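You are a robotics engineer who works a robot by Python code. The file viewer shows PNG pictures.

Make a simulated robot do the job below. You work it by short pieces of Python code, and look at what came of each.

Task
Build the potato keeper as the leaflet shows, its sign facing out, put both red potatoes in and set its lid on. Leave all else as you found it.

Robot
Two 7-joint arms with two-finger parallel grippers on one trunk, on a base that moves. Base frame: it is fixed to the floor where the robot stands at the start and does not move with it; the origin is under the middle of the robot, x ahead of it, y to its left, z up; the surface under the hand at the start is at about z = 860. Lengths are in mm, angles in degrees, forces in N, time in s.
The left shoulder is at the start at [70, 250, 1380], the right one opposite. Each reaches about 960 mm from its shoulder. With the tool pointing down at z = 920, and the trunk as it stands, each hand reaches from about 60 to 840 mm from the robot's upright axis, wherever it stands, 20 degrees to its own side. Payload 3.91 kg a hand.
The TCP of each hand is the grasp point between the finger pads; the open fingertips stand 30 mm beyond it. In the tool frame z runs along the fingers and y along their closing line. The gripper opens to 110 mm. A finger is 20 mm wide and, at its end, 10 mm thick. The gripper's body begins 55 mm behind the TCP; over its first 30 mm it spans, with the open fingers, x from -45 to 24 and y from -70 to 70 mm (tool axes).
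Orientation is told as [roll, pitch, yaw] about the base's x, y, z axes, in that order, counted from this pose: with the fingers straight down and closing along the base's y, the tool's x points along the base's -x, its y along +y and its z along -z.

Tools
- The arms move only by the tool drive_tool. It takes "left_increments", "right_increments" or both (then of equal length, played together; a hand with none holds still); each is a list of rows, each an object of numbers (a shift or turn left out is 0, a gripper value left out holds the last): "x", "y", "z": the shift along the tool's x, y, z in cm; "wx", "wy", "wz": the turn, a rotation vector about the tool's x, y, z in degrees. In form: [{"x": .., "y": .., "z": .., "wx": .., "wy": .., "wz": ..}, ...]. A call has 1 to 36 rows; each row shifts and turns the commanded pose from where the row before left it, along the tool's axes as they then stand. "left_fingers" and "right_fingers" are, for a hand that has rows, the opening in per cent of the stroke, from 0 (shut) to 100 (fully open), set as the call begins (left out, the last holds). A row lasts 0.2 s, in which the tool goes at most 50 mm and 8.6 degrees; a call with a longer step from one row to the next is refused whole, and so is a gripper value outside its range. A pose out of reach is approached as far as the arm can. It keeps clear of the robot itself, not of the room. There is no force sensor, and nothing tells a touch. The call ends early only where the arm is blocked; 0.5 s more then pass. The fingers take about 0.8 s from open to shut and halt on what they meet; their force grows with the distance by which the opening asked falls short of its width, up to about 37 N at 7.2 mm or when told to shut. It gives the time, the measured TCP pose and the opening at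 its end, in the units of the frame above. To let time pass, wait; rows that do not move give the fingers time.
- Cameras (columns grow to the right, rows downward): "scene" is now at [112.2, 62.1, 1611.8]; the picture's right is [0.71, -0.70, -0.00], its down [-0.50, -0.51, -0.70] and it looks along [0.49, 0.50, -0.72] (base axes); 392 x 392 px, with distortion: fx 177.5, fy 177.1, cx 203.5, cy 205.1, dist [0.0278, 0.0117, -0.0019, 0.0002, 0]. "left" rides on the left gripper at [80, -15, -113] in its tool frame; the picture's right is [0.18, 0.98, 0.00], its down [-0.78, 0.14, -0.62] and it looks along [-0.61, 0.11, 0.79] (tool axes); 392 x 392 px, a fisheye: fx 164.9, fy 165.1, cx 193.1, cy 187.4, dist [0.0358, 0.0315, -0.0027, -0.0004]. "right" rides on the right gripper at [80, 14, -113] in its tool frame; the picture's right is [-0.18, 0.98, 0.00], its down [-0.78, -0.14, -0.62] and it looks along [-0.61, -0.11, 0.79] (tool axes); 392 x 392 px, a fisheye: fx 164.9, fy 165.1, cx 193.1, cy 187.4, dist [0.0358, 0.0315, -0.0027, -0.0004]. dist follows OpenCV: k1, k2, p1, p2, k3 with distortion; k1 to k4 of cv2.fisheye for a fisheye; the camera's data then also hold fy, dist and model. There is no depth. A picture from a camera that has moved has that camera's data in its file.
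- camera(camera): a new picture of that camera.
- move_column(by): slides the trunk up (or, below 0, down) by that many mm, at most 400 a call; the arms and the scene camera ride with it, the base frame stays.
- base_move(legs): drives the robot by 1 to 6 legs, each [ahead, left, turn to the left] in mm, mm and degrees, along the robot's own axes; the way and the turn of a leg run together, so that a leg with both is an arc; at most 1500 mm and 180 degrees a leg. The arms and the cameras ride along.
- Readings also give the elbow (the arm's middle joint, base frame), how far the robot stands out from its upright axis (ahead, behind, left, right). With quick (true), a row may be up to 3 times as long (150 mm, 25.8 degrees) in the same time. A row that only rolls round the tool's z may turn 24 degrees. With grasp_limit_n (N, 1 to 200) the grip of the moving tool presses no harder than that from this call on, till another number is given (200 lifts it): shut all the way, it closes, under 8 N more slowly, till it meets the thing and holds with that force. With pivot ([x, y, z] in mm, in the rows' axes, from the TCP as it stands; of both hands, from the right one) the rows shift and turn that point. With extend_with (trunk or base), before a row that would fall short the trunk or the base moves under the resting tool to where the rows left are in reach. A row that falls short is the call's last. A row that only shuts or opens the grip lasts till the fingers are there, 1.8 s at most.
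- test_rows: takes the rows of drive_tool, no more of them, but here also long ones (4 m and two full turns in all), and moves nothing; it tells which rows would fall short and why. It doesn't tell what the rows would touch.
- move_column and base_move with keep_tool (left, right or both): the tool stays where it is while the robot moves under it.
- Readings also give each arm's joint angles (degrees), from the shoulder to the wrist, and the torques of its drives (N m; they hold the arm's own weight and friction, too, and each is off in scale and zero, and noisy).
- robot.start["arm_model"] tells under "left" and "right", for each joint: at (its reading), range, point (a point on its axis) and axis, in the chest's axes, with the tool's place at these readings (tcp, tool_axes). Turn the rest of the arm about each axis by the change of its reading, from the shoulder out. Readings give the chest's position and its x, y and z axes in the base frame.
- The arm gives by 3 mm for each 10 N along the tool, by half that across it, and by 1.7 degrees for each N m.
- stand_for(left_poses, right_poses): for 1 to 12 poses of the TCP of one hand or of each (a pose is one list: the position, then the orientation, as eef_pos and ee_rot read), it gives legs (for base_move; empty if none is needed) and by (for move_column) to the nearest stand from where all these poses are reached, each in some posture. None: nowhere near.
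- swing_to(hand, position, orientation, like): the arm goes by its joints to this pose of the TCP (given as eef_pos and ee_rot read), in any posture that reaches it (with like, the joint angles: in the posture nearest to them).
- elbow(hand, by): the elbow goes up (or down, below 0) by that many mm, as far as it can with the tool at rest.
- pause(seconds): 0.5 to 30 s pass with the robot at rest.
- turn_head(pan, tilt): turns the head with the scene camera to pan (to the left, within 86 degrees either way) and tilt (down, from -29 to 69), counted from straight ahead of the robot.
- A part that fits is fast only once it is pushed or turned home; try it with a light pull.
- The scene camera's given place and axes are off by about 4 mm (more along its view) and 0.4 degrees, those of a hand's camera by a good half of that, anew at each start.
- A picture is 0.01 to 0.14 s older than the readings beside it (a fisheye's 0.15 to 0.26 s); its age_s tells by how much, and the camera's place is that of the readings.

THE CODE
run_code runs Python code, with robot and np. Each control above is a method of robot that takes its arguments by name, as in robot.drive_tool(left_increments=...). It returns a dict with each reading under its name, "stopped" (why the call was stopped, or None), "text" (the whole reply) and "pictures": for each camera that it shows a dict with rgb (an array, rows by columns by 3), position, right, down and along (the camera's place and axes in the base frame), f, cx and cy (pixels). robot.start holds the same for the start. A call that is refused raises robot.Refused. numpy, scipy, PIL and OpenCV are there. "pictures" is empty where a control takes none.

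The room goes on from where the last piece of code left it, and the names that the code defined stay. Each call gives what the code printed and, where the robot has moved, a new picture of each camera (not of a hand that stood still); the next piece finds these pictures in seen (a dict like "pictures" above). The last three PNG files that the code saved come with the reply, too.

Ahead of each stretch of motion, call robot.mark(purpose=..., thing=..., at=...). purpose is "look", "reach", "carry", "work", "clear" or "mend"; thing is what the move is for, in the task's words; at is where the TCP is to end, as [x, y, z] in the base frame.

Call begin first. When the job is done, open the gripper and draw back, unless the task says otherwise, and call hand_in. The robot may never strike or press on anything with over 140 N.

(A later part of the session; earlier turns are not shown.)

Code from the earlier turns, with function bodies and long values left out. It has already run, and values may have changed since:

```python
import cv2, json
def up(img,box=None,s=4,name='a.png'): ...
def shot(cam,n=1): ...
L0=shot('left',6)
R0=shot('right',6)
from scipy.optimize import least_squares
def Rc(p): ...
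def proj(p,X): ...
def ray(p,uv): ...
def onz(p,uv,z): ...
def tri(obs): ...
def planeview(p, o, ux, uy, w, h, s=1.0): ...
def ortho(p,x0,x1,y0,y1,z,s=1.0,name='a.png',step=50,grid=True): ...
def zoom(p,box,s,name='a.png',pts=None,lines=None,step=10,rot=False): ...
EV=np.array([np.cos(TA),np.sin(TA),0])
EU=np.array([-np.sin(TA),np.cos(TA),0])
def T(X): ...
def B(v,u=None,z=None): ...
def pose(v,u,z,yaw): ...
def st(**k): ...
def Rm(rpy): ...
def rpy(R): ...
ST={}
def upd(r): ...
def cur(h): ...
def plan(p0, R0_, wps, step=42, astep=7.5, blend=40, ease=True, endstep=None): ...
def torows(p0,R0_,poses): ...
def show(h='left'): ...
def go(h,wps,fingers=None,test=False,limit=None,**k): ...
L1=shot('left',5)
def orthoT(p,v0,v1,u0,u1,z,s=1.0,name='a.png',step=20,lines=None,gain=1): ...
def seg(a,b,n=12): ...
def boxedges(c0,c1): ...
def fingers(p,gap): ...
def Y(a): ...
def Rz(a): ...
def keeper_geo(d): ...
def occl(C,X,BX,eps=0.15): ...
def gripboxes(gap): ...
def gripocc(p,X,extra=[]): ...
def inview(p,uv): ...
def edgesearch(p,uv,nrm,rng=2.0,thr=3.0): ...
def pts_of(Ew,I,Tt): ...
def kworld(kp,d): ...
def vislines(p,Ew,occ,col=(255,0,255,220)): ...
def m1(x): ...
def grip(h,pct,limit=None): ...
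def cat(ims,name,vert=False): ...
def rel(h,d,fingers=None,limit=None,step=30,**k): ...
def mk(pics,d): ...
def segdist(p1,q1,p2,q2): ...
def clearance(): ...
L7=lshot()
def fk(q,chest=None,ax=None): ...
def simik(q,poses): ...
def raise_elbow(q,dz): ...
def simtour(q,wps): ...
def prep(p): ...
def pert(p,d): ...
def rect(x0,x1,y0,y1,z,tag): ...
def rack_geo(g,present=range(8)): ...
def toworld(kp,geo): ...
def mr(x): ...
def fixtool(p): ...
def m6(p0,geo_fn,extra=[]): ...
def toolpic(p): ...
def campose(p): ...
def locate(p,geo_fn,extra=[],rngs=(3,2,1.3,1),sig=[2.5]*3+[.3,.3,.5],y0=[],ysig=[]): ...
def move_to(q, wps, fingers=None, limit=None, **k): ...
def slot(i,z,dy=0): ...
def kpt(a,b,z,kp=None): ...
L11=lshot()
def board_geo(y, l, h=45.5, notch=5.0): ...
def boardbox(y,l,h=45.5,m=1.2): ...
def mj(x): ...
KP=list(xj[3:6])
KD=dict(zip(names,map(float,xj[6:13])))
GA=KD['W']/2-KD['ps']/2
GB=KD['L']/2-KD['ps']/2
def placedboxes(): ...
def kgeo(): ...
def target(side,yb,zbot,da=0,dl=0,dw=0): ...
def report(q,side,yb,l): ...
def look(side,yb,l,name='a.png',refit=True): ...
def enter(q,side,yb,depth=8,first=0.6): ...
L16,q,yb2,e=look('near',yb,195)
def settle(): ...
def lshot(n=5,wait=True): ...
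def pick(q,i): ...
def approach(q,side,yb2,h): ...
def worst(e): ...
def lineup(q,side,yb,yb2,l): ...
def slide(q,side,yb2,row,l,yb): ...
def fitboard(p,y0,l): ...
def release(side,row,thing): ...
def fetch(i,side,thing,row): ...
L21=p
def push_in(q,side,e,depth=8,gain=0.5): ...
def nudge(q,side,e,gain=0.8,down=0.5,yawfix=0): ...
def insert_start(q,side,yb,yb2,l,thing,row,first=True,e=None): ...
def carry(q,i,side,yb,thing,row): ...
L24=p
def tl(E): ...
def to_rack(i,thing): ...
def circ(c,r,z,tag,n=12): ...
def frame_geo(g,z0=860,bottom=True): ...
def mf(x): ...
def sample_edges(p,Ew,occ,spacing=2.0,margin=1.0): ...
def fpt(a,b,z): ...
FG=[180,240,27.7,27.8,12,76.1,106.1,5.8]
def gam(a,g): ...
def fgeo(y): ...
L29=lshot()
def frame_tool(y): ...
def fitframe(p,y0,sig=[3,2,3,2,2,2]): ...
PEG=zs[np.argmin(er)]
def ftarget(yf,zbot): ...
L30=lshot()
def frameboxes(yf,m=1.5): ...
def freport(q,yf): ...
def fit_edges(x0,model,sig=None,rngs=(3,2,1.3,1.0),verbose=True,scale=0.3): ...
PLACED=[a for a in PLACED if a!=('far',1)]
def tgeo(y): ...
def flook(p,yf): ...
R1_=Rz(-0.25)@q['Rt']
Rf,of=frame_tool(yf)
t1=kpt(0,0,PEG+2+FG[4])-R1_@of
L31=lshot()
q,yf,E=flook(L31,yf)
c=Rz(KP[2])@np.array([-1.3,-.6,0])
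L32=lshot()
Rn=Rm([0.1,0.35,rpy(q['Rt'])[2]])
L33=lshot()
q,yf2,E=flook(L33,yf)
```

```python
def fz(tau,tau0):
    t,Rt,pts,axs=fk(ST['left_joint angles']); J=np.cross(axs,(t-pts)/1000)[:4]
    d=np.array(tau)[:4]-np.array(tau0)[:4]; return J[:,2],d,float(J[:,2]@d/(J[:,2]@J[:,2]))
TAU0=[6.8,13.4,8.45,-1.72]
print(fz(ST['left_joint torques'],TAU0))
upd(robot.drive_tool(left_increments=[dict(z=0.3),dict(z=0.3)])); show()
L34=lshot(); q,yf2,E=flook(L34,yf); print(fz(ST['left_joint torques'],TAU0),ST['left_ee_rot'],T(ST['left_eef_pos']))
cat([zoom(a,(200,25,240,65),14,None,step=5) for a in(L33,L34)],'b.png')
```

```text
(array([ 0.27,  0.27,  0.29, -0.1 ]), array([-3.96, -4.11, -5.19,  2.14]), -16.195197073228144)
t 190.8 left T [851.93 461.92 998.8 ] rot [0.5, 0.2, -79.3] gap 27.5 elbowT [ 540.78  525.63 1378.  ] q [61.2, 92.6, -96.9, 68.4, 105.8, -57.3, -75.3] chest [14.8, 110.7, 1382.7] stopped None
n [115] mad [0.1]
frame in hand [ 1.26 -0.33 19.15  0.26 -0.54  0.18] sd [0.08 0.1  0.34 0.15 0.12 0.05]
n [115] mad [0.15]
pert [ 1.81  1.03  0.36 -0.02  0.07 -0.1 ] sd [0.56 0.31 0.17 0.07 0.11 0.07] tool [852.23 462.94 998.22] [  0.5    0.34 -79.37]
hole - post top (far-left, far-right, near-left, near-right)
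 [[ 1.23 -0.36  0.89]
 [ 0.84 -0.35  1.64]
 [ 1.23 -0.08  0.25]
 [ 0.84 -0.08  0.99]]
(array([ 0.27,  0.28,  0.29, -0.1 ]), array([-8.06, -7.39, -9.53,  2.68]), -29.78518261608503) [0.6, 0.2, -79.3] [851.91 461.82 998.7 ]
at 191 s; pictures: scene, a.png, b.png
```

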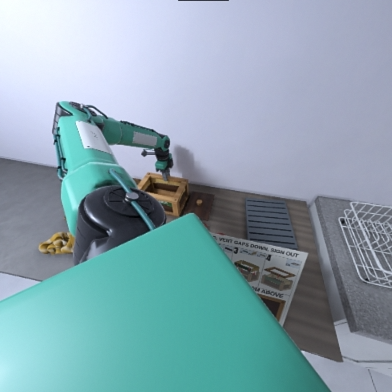

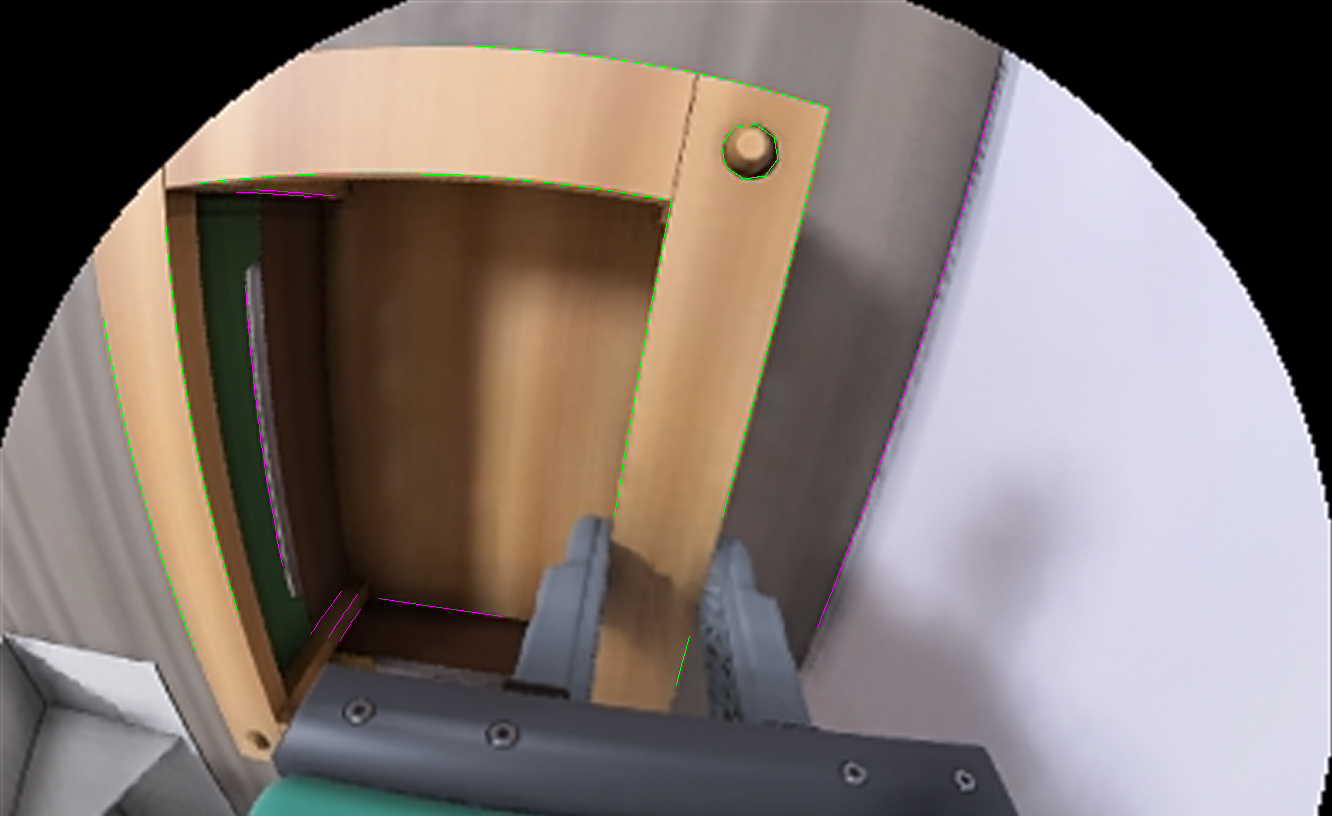

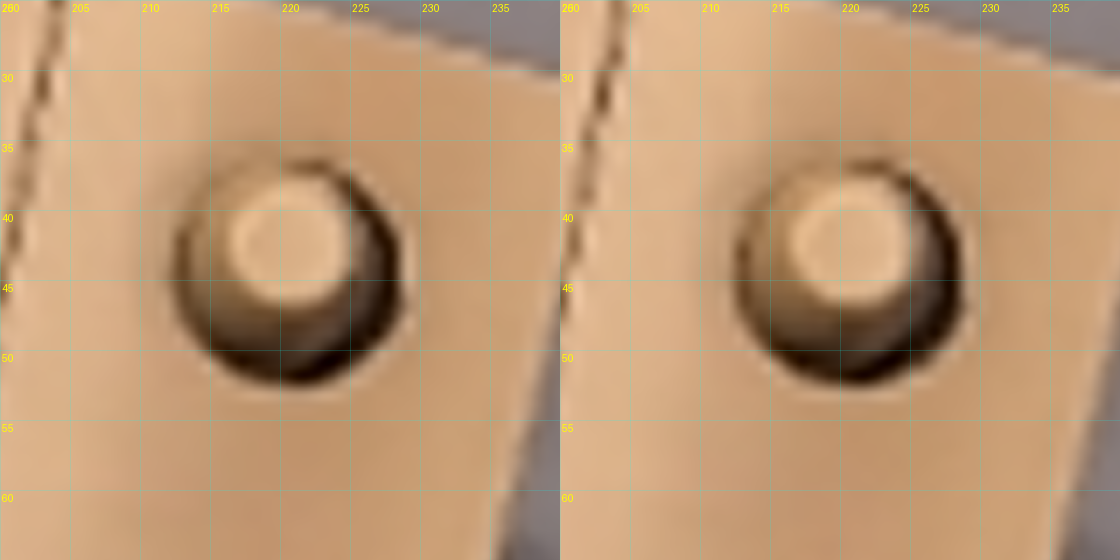

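```python
upd(robot.drive_tool(left_increments=[dict(z=-0.5),dict(z=-0.5),dict(z=-0.4),dict(z=-0.3)])); show()
L35=lshot(); q,yf2,E=flook(L35,yf); print(fz(ST['left_joint torques'],TAU0),ST['left_ee_rot'],T(ST['left_eef_pos']))
cat([zoom(a,(200,25,240,65),14,None,step=5) for a in(L34,L35)],'b.png')
```

```text
t 192.5 left T [ 851.53  461.49 1002.6 ] rot [0.4, 0.5, -79.3] gap 27.4 elbowT [ 535.01  533.51 1382.6 ] q [61.4, 93.7, -96.0, 70.1, 104.3, -58.1, -74.0] chest [19.0, 113.6, 1381.1] stopped None
n [114] mad [0.12]
frame in hand [ 1.3  -0.32 19.23  0.25 -0.62  0.19] sd [0.07 0.1  0.34 0.15 0.12 0.05]
n [119] mad [0.22]
pert [ 1.07  0.58  0.56 -0.02  0.1  -0.02] sd [0.57 0.33 0.18 0.07 0.11 0.07] tool [ 851.96  462.81 1002.52] [  0.29   0.52 -79.39]
hole - post top (far-left, far-right, near-left, near-right)
 [[ 0.89 -0.38  5.3 ]
 [ 0.42 -0.38  5.67]
 [ 0.89 -0.04  5.21]
 [ 0.42 -0.04  5.59]]
(array([ 0.27,  0.27,  0.3 , -0.09]), array([-0.07, -0.93,  0.31,  0.34]), -0.8718671276019687) [0.4, 0.5, -79.3] [ 851.53  461.49 1002.6 ]
at 193 s; pictures: scene, left, a.png, b.png
```

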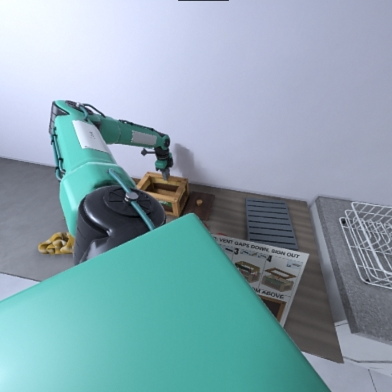

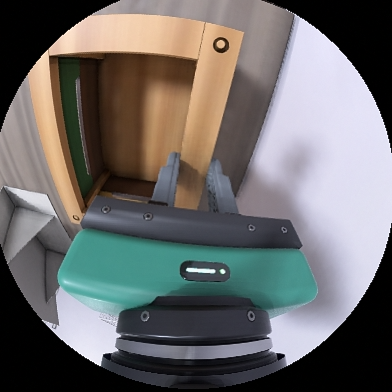

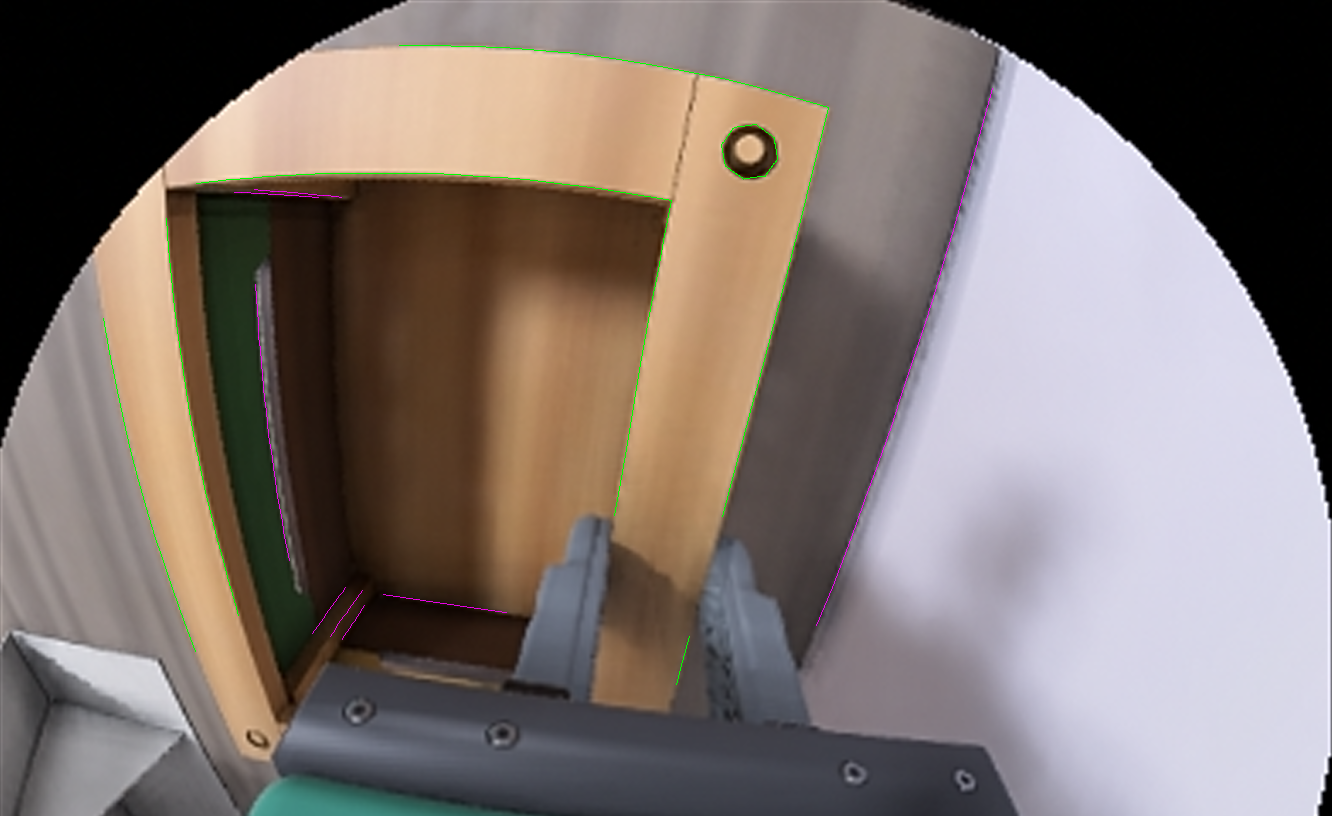

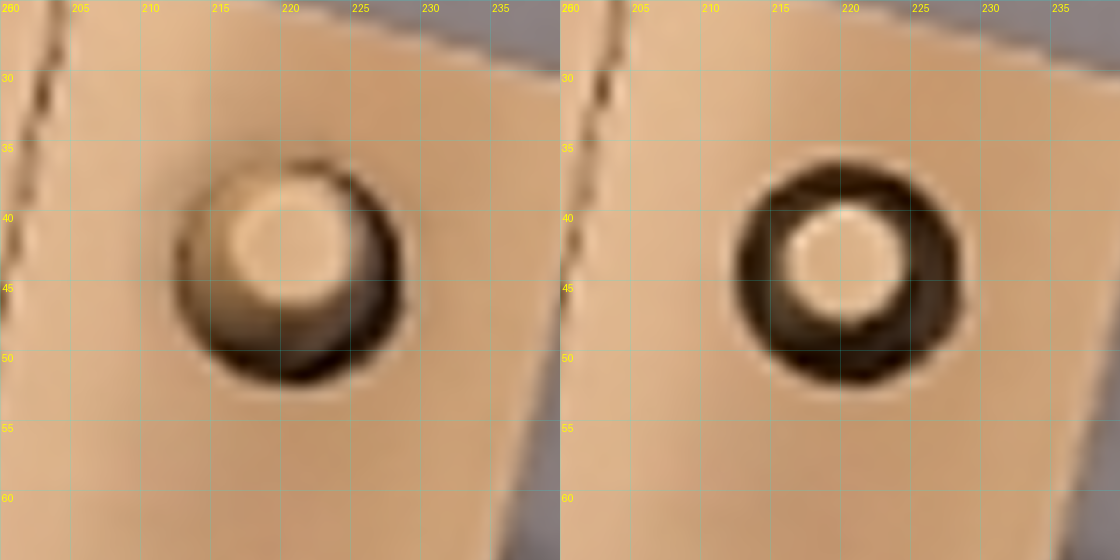

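```python
def fitframe_th(p,y0):
    q=toolpic(p)
    def m(y):
        g=list(FG); g[4]=y[6]; E,BX=frame_geo(g,z0=-y[6],bottom=True); R,o=frame_tool(y)
        E=[e for e in E if e[2]!='outb' and not(e[2]=='inb' and not(e[0][0]<0 and e[1][0]<0))]
        return [(q,[(R@a+o,R@b+o,t) for a,b,t in E],lambda X:occl(q['position'],X,gripboxes(p['gap']))|occl((q['position']-o)@R,(X-o)@R,BX))]
    y,sd,_=fit_edges(np.r_[y0,11.5],m,sig=[1,1,1,1,1,1,3],rngs=(2,1.3,1)); print(y,sd,'(true thickness = fit - 0.3)'); return y,m(y)[0]
for p in (L29,L30): y,MF=fitframe_th(p,yf)
# peg top circle in the close views
def pegfit(p,q,c):
    m=lambda x:[(q,circ(kpt(c[0]*GA+x[0],c[1]*GB+x[1],0)[:2],x[3],x[2],'p',8),lambda X:np.zeros(len(X),bool))]
    x,sd,_=fit_edges([0,0,981.8,2.9],m,sig=[.1,.1,3,1],rngs=(2,1.3,1),verbose=False); print('peg',x,sd); return m(x)[0]
PL=PLACED[:]; PLACED[:]=[]
ims=[]
for p,c in((L16,(-1,1)),(L11,(1,1)),(L21,(-1,1))):
    M,_=locate(p,lambda y:kgeo(),extra=boardbox([2,0,6],195 if p is not L21 else 135),rngs=(2,1.3,1)); MM=pegfit(p,M[0],c)
    uv=proj(M[0],kpt(c[0]*GA,c[1]*GB,981)); ims.append(zoom(p,(uv[0]-25,max(0,uv[1]-25),uv[0]+25,max(0,uv[1]-25)+50),9,None,step=0,lines=vislines(*MM)))
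PLACED[:]=PL
cat(ims,'a.png')
cat([zoom(a,(62,200,92,230),15,None,step=5) for a in(L32,L35,L34)],'b.png')
```

```text
n [135] mad [0.09]
[ 1.22 -0.34 19.33 -0.24 -0.32  0.22 11.81] [0.07 0.1  0.31 0.13 0.1  0.05 0.14] (true thickness = fit - 0.3)
n [134] mad [0.11]
[ 1.28 -0.3  19.46 -0.18 -0.3   0.18 11.96] [0.07 0.1  0.31 0.14 0.1  0.05 0.15] (true thickness = fit - 0.3)
n [286] mad [0.16]
pert [ 0.82  0.44  0.85  0.21 -0.19 -0.11] sd [0.06 0.08 0.14 0.05 0.03 0.03] tool [698.96 464.5  924.72] [  0.42   0.31 -79.43]
peg [ -0.     0.   981.95   2.94] [0.08 0.09 0.29 0.1 ]
n [355] mad [0.15]
pert [ 0.15  0.95 -0.57  0.08 -0.09  0.1 ] sd [0.28 0.23 0.26 0.05 0.07 0.03] tool [ 697.83  466.43 1040.88] [  0.45  -0.02 -78.89]
Traceback (most recent call last):
  File "code71", line 13, in pegfit
    x,sd,_=fit_edges([0,0,981.8,2.9],m,sig=[.1,.1,3,1],rngs=(2,1.3,1),verbose=False); print('peg',x,sd); return m(x)[0]
           ~~~~~~~~~^^^^^^^^^^^^^^^^^^^^^^^^^^^^^^^^^^^^^^^^^^^^^^^^^^^^^^^^^^^^^^^^
  File "code64", line 8, in fit_edges
    I,Tt=sample_edges(p,Ew,occ)
         ~~~~~~~~~~~~^^^^^^^^^^
  File "code58", line 22, in sample_edges
    def sample_edges(p,Ew,occ,spacing=2.0,margin=1.0): return _se(p,Ew,occ,spacing,margin)
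                                                              ~~~^^^^^^^^^^^^^^^^^^^^^^^^^
  File "code18", line 61, in sample_edges
    X=A[I]+(Bb[I]-A[I])*Tt[:,None]; ok=inview(p,proj(p,X))&~occ(X)
      ~^^^
IndexError: arrays used as indices must be of integer (or boolean) type
at 193 s; pictures: none, as the robot has not moved
```

```python
PLACED[:]=PL
upd(robot.drive_tool(left_increments=[dict(z=0.4,y=-0.04),dict(z=0.5),dict(z=0.5),dict(z=0.4)])); show(); print(fz(ST['left_joint torques'],TAU0)[2])
upd(robot.drive_tool(left_increments=[dict(z=0.35),dict(z=0.35),dict(z=0.3)])); show()
L36=lshot(); q,yf2,E=flook(L36,yf); print(fz(ST['left_joint torques'],TAU0),ST['left_ee_rot'],T(ST['left_eef_pos']))
cat([zoom(a,(200,25,240,65),11,None,step=5) for a in(L35,L34,L36)],'b.png')
cat([zoom(a,(62,200,92,230),15,None,step=5) for a in(L35,L34,L36)],'c.png')
```

```text
t 194.1 left T [850.42 461.51 997.5 ] rot [0.5, 0.5, -79.3] gap 27.4 elbowT [ 539.05  525.16 1379.8 ] q [60.6, 92.6, -96.4, 68.5, 105.6, -57.3, -75.1] chest [13.7, 110.6, 1381.8] stopped None
-28.814697123297773
t 195.1 left T [850.32 461.53 987.7 ] rot [0.6, 0.6, -79.4] gap 27.7 elbowT [ 543.7   525.45 1376.5 ] q [59.8, 91.8, -96.9, 67.7, 106.3, -56.1, -75.5] chest [13.9, 110.3, 1381.4] stopped None
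n [104] mad [0.22]
frame in hand [ 2.86 -0.36 14.07 -2.94  0.08  0.42] sd [0.08 0.12 0.44 0.18 0.2  0.06]
n [111] mad [0.15]
pert [ 1.13  1.36 -0.37 -0.03  0.01 -0.09] sd [0.57 0.3  0.17 0.07 0.11 0.07] tool [850.87 461.58 989.09] [  0.62   0.58 -79.48]
hole - post top (far-left, far-right, near-left, near-right)
 [[  1.13   0.05  -1.49]
 [ -0.51   0.07  -4.  ]
 [  1.43   1.33 -10.95]
 [ -0.21   1.35 -13.46]]
(array([ 0.27,  0.29,  0.28, -0.1 ]), array([-8.55, -8.65, -9.66,  3.12]), -31.818711100341634) [0.7, 0.6, -79.4] [850.32 461.53 987.7 ]
at 196 s; pictures: scene, right, left, a.png, b.png, c.png
```

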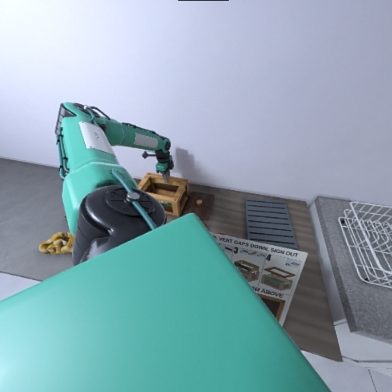

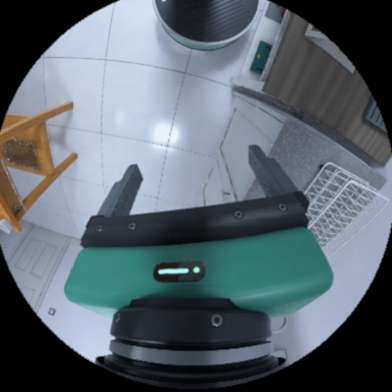

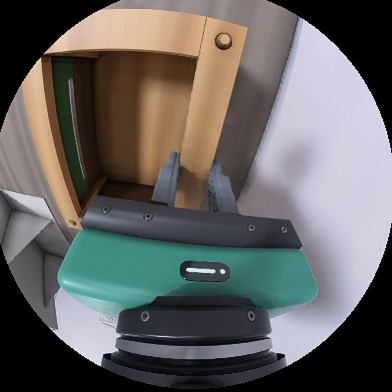

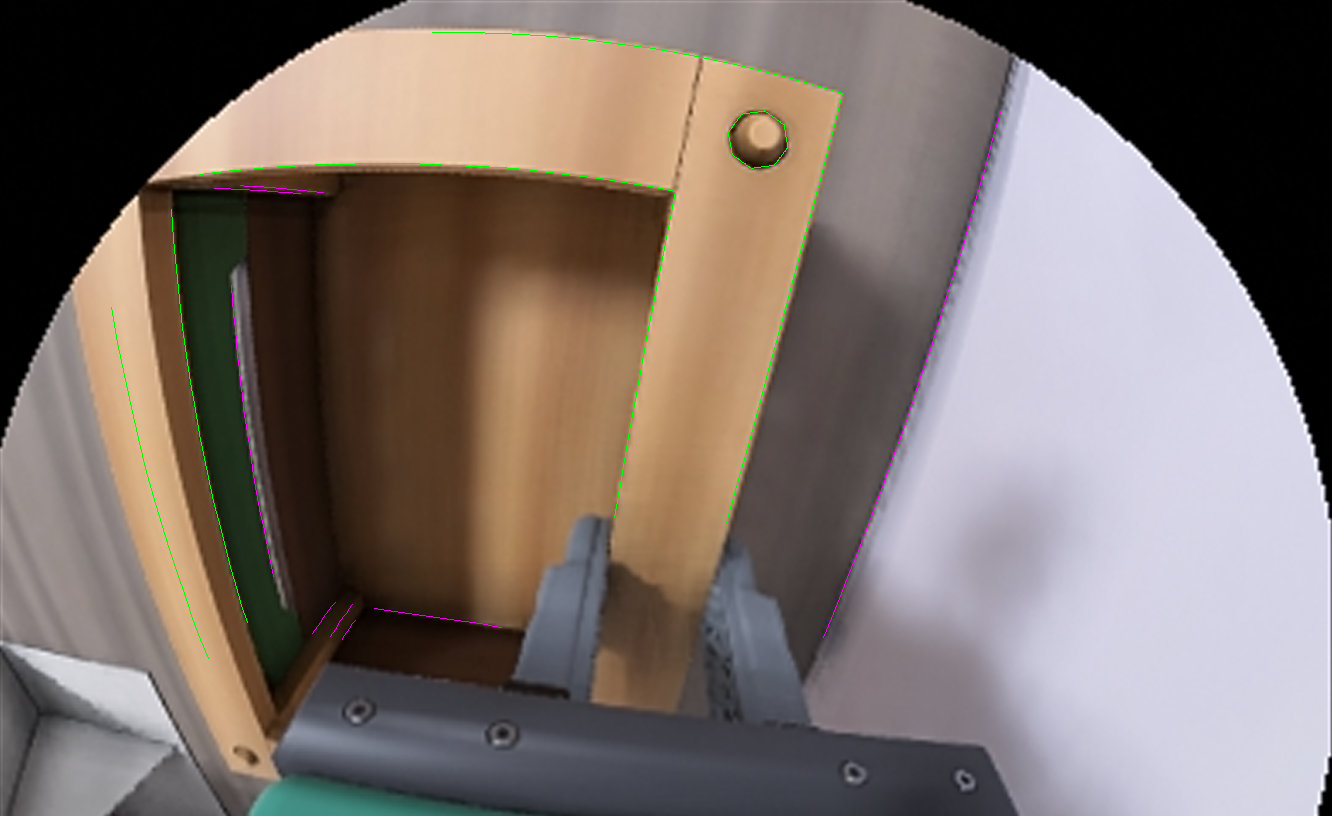

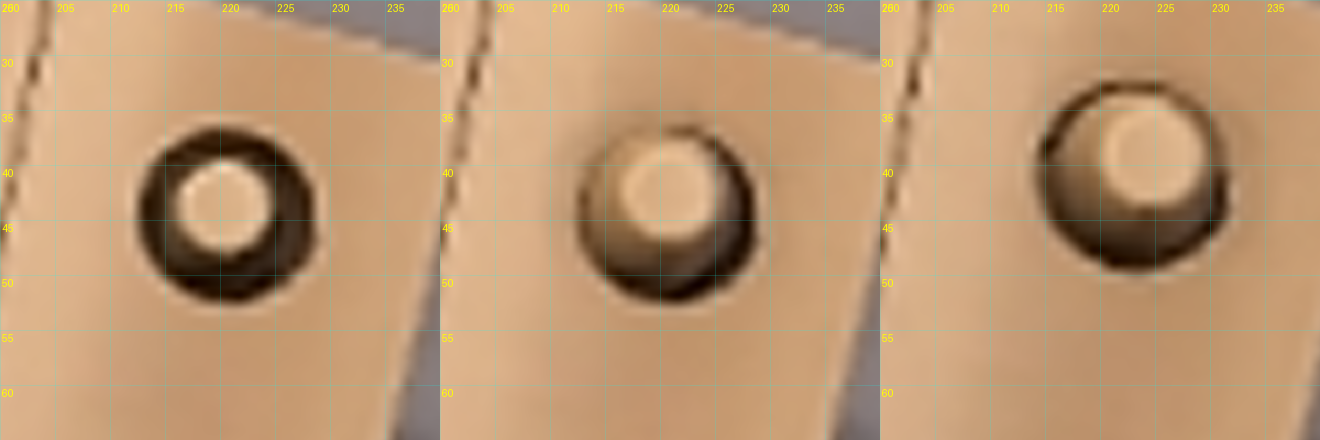

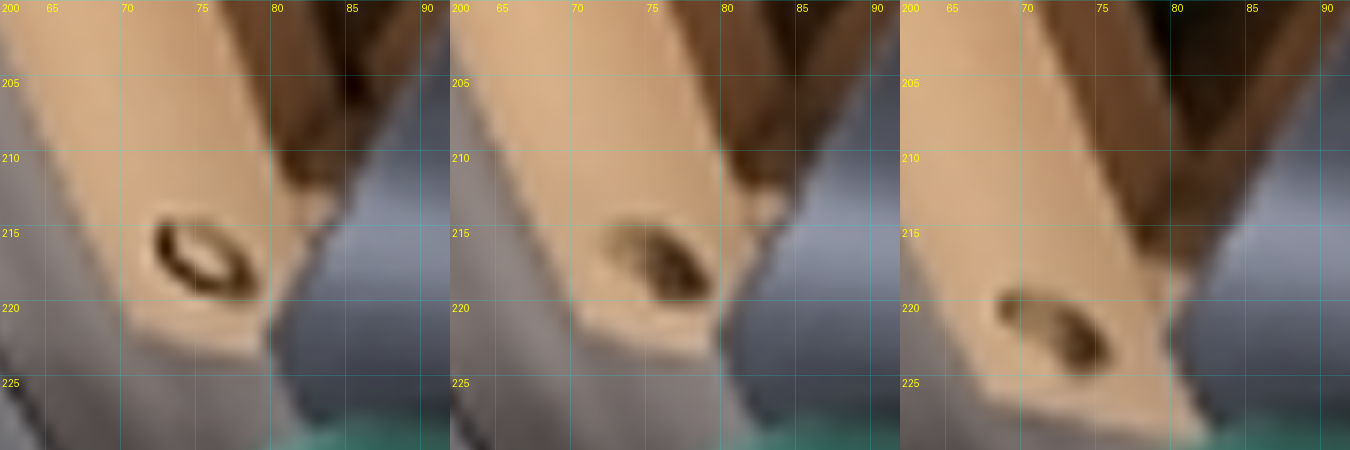

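```python
from skimage import measure as skm
```

```text
Traceback (most recent call last):
  File "code73", line 2, in <module>
    from skimage import measure as skm
ModuleNotFoundError: No module named 'skimage'
at 196 s; pictures: none, as the robot has not moved
```

```python
def redcont(p,c):
    a=cv2.resize(p['rgb'],None,fx=4,fy=4,interpolation=cv2.INTER_CUBIC).astype(float)
    m=((a[...,0]-np.maximum(a[...,1],a[...,2]))/(a[...,0]+20)>0.2)&(np.abs(a[...,1]-a[...,2])<0.13*a[...,0])
    n,lab=cv2.connectedComponents(m.astype(np.uint8)); uv=proj(p,c)*4+1.5
    k=lab[int(uv[1]),int(uv[0])]
    if k==0: return None
    cs,_=cv2.findContours((lab==k).astype(np.uint8),cv2.RETR_EXTERNAL,cv2.CHAIN_APPROX_NONE); C=(max(cs,key=len)[:,0][::5]-1.5)/4
    return C[inview(p,C)]
def fitpot(c0,yaw0,pics):
    obs=[(p,redcont(p,c0)) for p in pics]; obs=[(p,ray(p,C),C) for p,C in obs if C is not None]
    def res(x):
        R=Rz(x[3]); S=1/x[4:7]; out=[]
        for p,D,C in obs:
            o=((p['position']-B(x[:3]))@R)*S; d=(D@R)*S; d/=np.linalg.norm(d,axis=1)[:,None]
            out.append((np.linalg.norm(np.cross(o,d),axis=1)-1)*25)
        out.append([(x[2]-x[6]-859.5)*2]); return np.concatenate(out)
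    s=least_squares(res,np.r_[T(c0),yaw0,25,34,22],loss='soft_l1',f_scale=.7); print(len(obs),s.x,np.median(np.abs(s.fun))); return s.x
PT1=fitpot(B(632,222,882),-10,[campose(L1),campose(L7),campose(L21),campose(L24),R0])
PT2=fitpot(B(597,105,882),15,[campose(L1),campose(L7),campose(L0),R0])
def ell(x,z): 
    a=np.linspace(0,2*np.pi,40); return B(x[0],x[1],z)+np.stack([x[4]*np.cos(a),x[5]*np.sin(a),0*a],1)@Rz(x[3]).T
orthoT(campose(L1),540,700,40,300,882,4,'a.png',lines=[ell(PT1,882),ell(PT2,882)])
```

```text
5 [636.4  219.88 876.17  26.78  27.9   38.17  14.74] 0.623065866000877
4 [598.4  107.85 876.73   4.55  26.83  37.24  23.49] 0.6700291860799235
at 196 s; pictures: a.png
```

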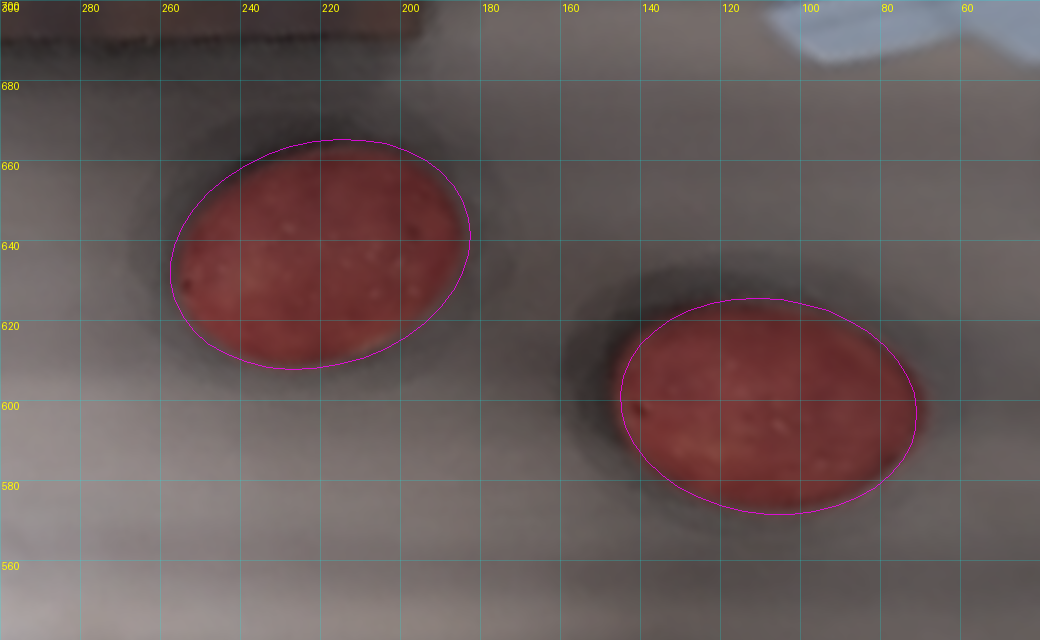

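```python
P1=B(636,220,901); P2=B(598.4,108,901); Y1=Y(28-90); Y2=Y(4.5-90); KY=Y(KP[2]-90)
simtour(ST['left_joint angles'],[('up',kpt(GA,0,1030),KY),('p1up',P1+[0,0,120],Y1),('p1',P1,Y1),('p1up',P1+[0,0,140],Y1),('in',kpt(0,42,1040),KY),('in',kpt(0,42,918),KY),('in',kpt(0,42,1030),KY),('p2up',P2+[0,0,120],Y2),('p2',P2,Y2)])
robot.mark(purpose="clear", thing="top frame", at=list(kpt(GA,0,1030)))
upd(robot.drive_tool(left_increments=[dict(z=-0.6),dict(z=-0.5),dict(z=-0.1),dict()],left_fingers=65)); show()
robot.mark(purpose="reach", thing="first red potato", at=list(P1))
p,R=cur('left')
go('left',[(np.r_[p[:2],1035],None),(P1+[0,0,130]+25*EU,Y1),(P1+[0,0,45],Y1)],blend=[22,45]); clearance()
L37=lshot(); q=campose(L37)
orthoT(q,560,720,130,310,881,5,'a.png',lines=[ell(PT1,881)])
zoom(L37,(0,0,392,240),3.4,'b.png',step=0)
```

```text
up       [ 62.  94. -94.  69. 105. -62. -76.] [ 527.  530. 1388.] clear 280 margin 52 err 0.0
  p1up     [ 60.  94. -92. 120.  75. -62.   1.] [ 529.  528. 1387.] clear 187 margin 24 err 0.0
  p1       [ 53.  83. -99. 109.  67. -49.   6.] [ 567.  484. 1341.] clear 154 margin 25 err 0.0
  p1up     [ 62.  95. -90. 122.  77. -65.   0.] [ 523.  534. 1392.] clear 155 margin 22 err 0.0
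  in       [ 63. 106. -98.  82. 104. -58. -75.] [ 466.  574. 1423.] clear 201 margin 23 err 0.0
  in       [  60.   94. -114.   72.  116.  -41.  -81.] [ 526.  531. 1381.] clear 281 margin 33 err 0.0
  in       [  63.  105. -100.   82.  104.  -56.  -75.] [ 470.  572. 1420.] clear 284 margin 35 err 0.0
  p2up     [ 64.  79. -91. 123.  71. -70.  -5.] [ 588.  455. 1341.] clear 155 margin 21 err 0.0
  p2       [ 54.  70. -97. 111.  61. -58.  -3.] [ 601.  418. 1295.] clear 132 margin 22 err 0.0
t 196.8 left T [850.59 461.88 984.8 ] rot [0.3, 0.6, -79.5] gap 72.1 elbowT [ 543.11  525.06 1382.  ] q [59.6, 92.2, -96.8, 68.6, 105.8, -56.0, -75.0] chest [18.3, 113.9, 1381.5] stopped None
t 199.9 left T [634.99 220.35 946.2 ] rot [0.0, -0.2, -61.8] gap 72.1 elbowT [ 557.55  508.   1358.9 ] q [56.0, 88.2, -97.3, 115.6, 67.9, -53.8, 5.8] chest [18.7, 112.0, 1381.5] stopped None
leaflet top to upper arm axis 263, forearm axis 162 shoulder [ 259.34  237.53 1382.36]
at 200 s; pictures: scene, left, a.png, b.png
```

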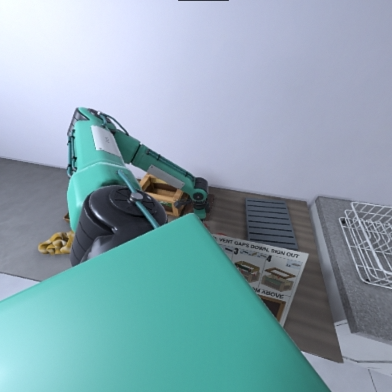

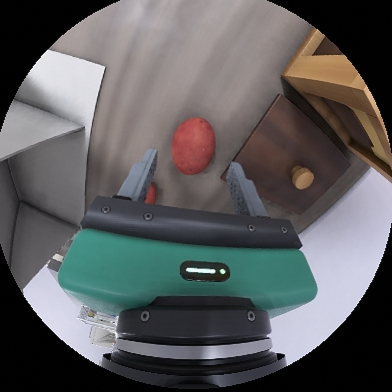

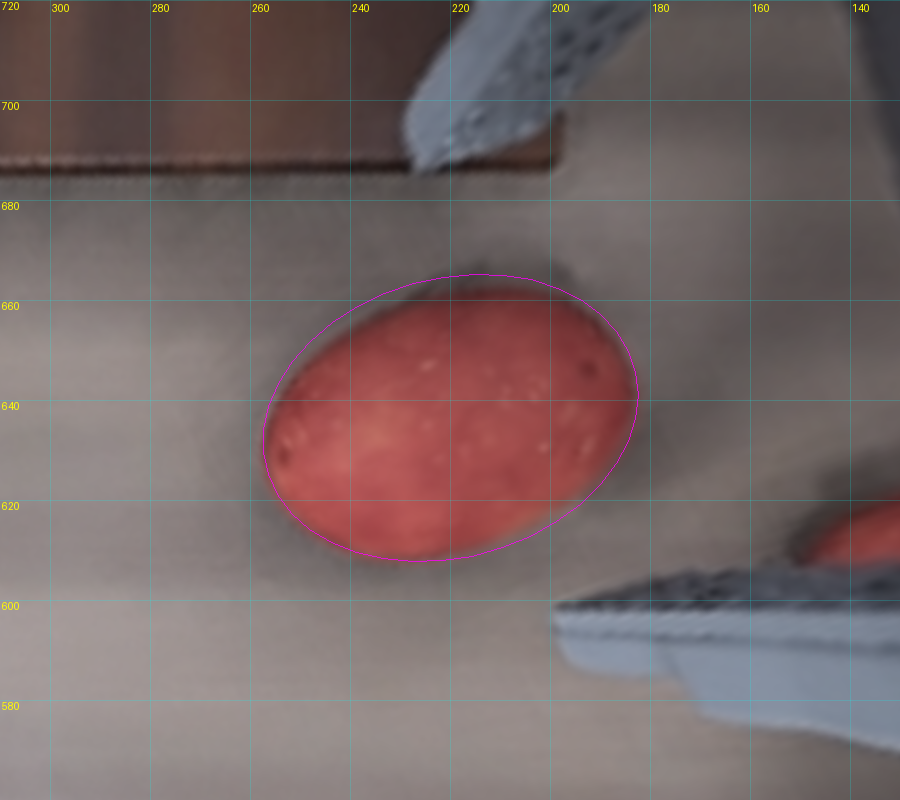

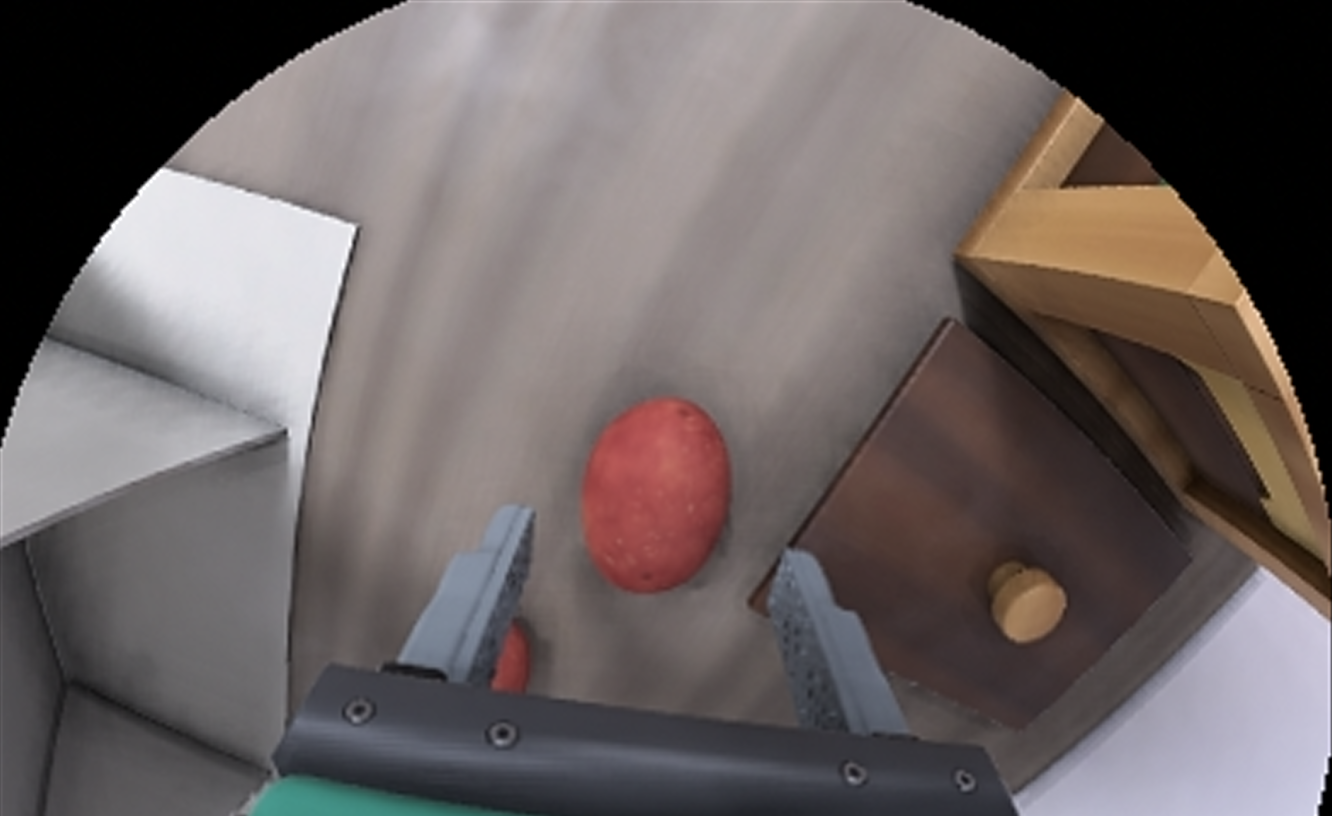

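```python
move_to(q,[(B(635,220.5,901),Y(-58))],step=20)
grip('left',0,limit=18)
L38=lshot(3,wait=False); G1=ST['left_finger_gap']; ZG=ST['left_eef_pos'][2]
assert 40<G1<60
robot.mark(purpose="carry", thing="first red potato", at=list(kpt(0,42,918)))
p,R=cur('left')
go('left',[(np.r_[p[:2],1045],None),(kpt(0,42,1050),KY),(kpt(0,42,1005),KY)],blend=[40,25]); clearance()
L39=lshot()
def kfgeo(y=None):
    E,BX=frame_geo(FG[:4]+[12.]+FG[5:],z0=KD['zt']+.3,bottom=False); E=[e for e in E if e[2]!='hole']
    return toworld(KP,(E,BX+keeper_geo(KD)[1]))
M,_=locate(L39,kfgeo,extra=[([-42,-30,-5],[42,30,48])],rngs=(4,2.5,1.5,1)); q=M[0]
zoom(L39,(0,0,392,240),3.4,'a.png',lines=vislines(*M),step=0)
zoom(L38,(100,80,300,230),5,'b.png',step=0)
```

```text
t 202.4 left T [634.55 220.74 901.6 ] rot [0.0, 0.0, -58.0] gap 72.1 elbowT [ 570.52  486.64 1341.3 ] q [52.2, 83.8, -98.9, 110.7, 64.9, -49.0, 11.6] chest [18.9, 111.9, 1381.5] stopped None
t 204.1 left T [634.26 220.8  902.1 ] rot [0.3, 0.1, -58.1] gap 50.6 elbowT [ 570.52  486.64 1341.3 ] q [52.1, 83.8, -98.8, 110.9, 64.6, -49.3, 11.9] chest [19.0, 111.9, 1381.5] stopped None
t 208.0 left T [ 776.53  506.66 1006.3 ] rot [-0.3, -0.3, -79.1] gap 50.6 elbowT [ 478.17  573.62 1410.1 ] q [66.3, 104.6, -104.7, 81.9, 103.7, -54.0, -74.4] chest [17.2, 112.9, 1382.4] stopped None
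leaflet top to upper arm axis 302, forearm axis 348 shoulder [ 258.04  238.71 1383.13]
n [94] mad [0.12]
pert [ 1.29  0.39  1.93 -0.06  0.11 -0.01] sd [0.54 0.4  0.21 0.16 0.17 0.05] tool [ 776.37  507.75 1005.7 ] [ -0.42  -0.2  -79.2 ]
at 209 s; pictures: scene, left, a.png, b.png
```

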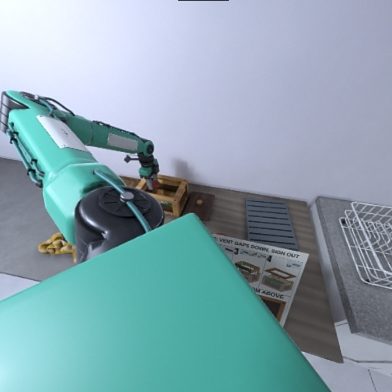

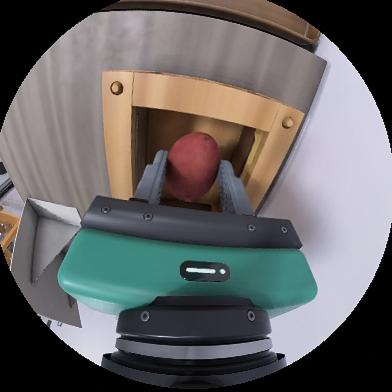

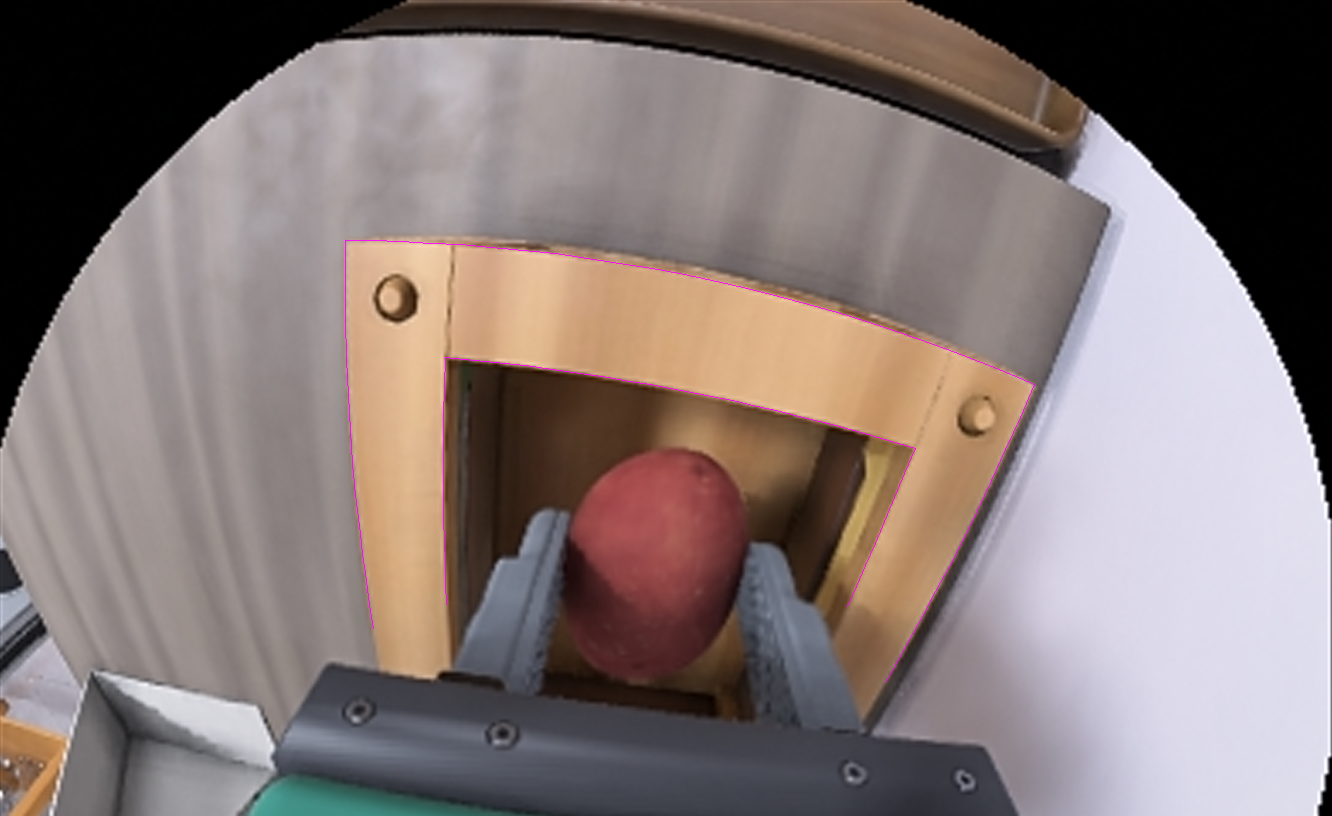

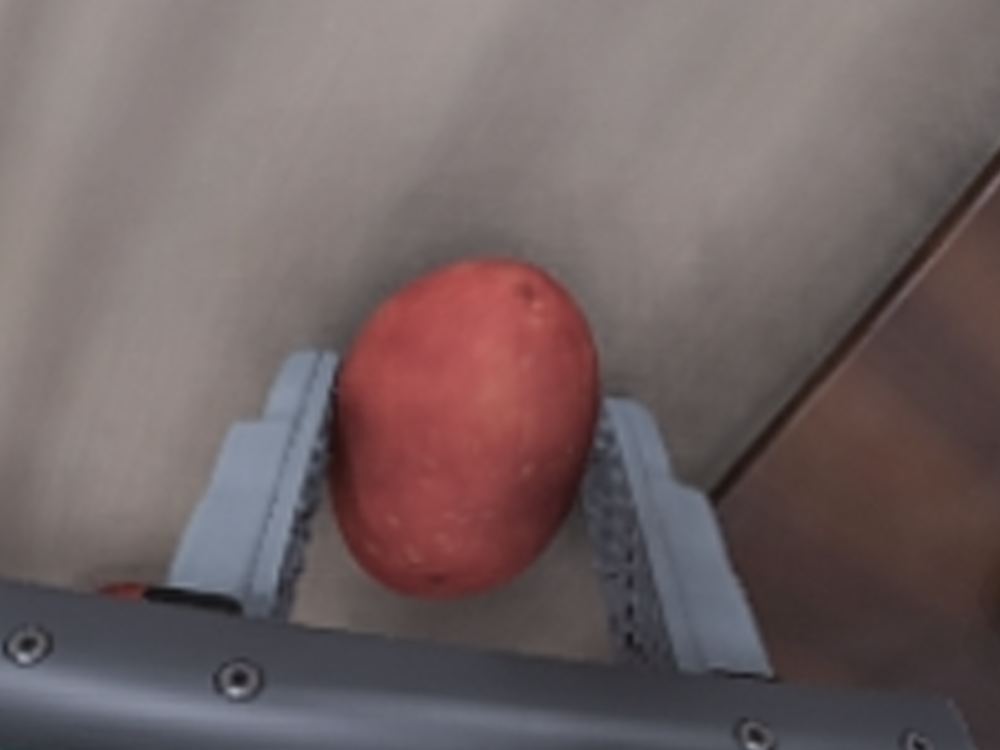

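```python
move_to(q,[(kpt(0,42,918.5),KY)],step=25); print(ST['left_joint torques'])
robot.mark(purpose="clear", thing="first red potato", at=list(kpt(0,42,1035)))
grip('left',62)
L40=lshot(3,wait=False)
robot.mark(purpose="reach", thing="second red potato", at=list(P2))
p,R=cur('left')
go('left',[(np.r_[p[:2],1040],None),(P2+[0,0,130]+40*EU+15*EV,Y2),(P2+[0,0,45],Y2)],blend=[22,45]); clearance()
L41=lshot(); q=campose(L41)
orthoT(q,530,670,30,190,881,5,'a.png',lines=[ell(PT2,881)])
zoom(L40,(0,0,392,240),3,'b.png',step=0)
```

```text
t 210.0 left T [775.79 507.53 917.1 ] rot [0.1, -0.2, -79.6] gap 50.5 elbowT [ 526.58  541.31 1381.  ] q [62.4, 94.8, -115.6, 73.3, 114.3, -40.8, -80.2] chest [17.3, 112.0, 1381.5] stopped None
[2.8, 12.25, 5.33, -2.37, -0.14, -0.03, 0.06]
t 210.7 left T [777.24 507.64 914.6 ] rot [0.0, -0.2, -79.6] gap 68.3 elbowT [ 526.62  540.49 1380.6 ] q [62.3, 94.7, -115.7, 73.3, 114.4, -40.6, -80.2] chest [17.5, 113.3, 1382.9] stopped None
t 215.0 left T [596.66 108.18 945.2 ] rot [0.1, 0.1, -85.6] gap 68.3 elbowT [ 605.86  434.4  1315.3 ] q [61.4, 74.2, -99.1, 118.1, 63.3, -62.5, -1.4] chest [19.1, 110.4, 1379.8] stopped None
leaflet top to upper arm axis 223, forearm axis 130 shoulder [ 259.42  235.89 1380.7 ]
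at 216 s; pictures: scene, left, a.png, b.png
```

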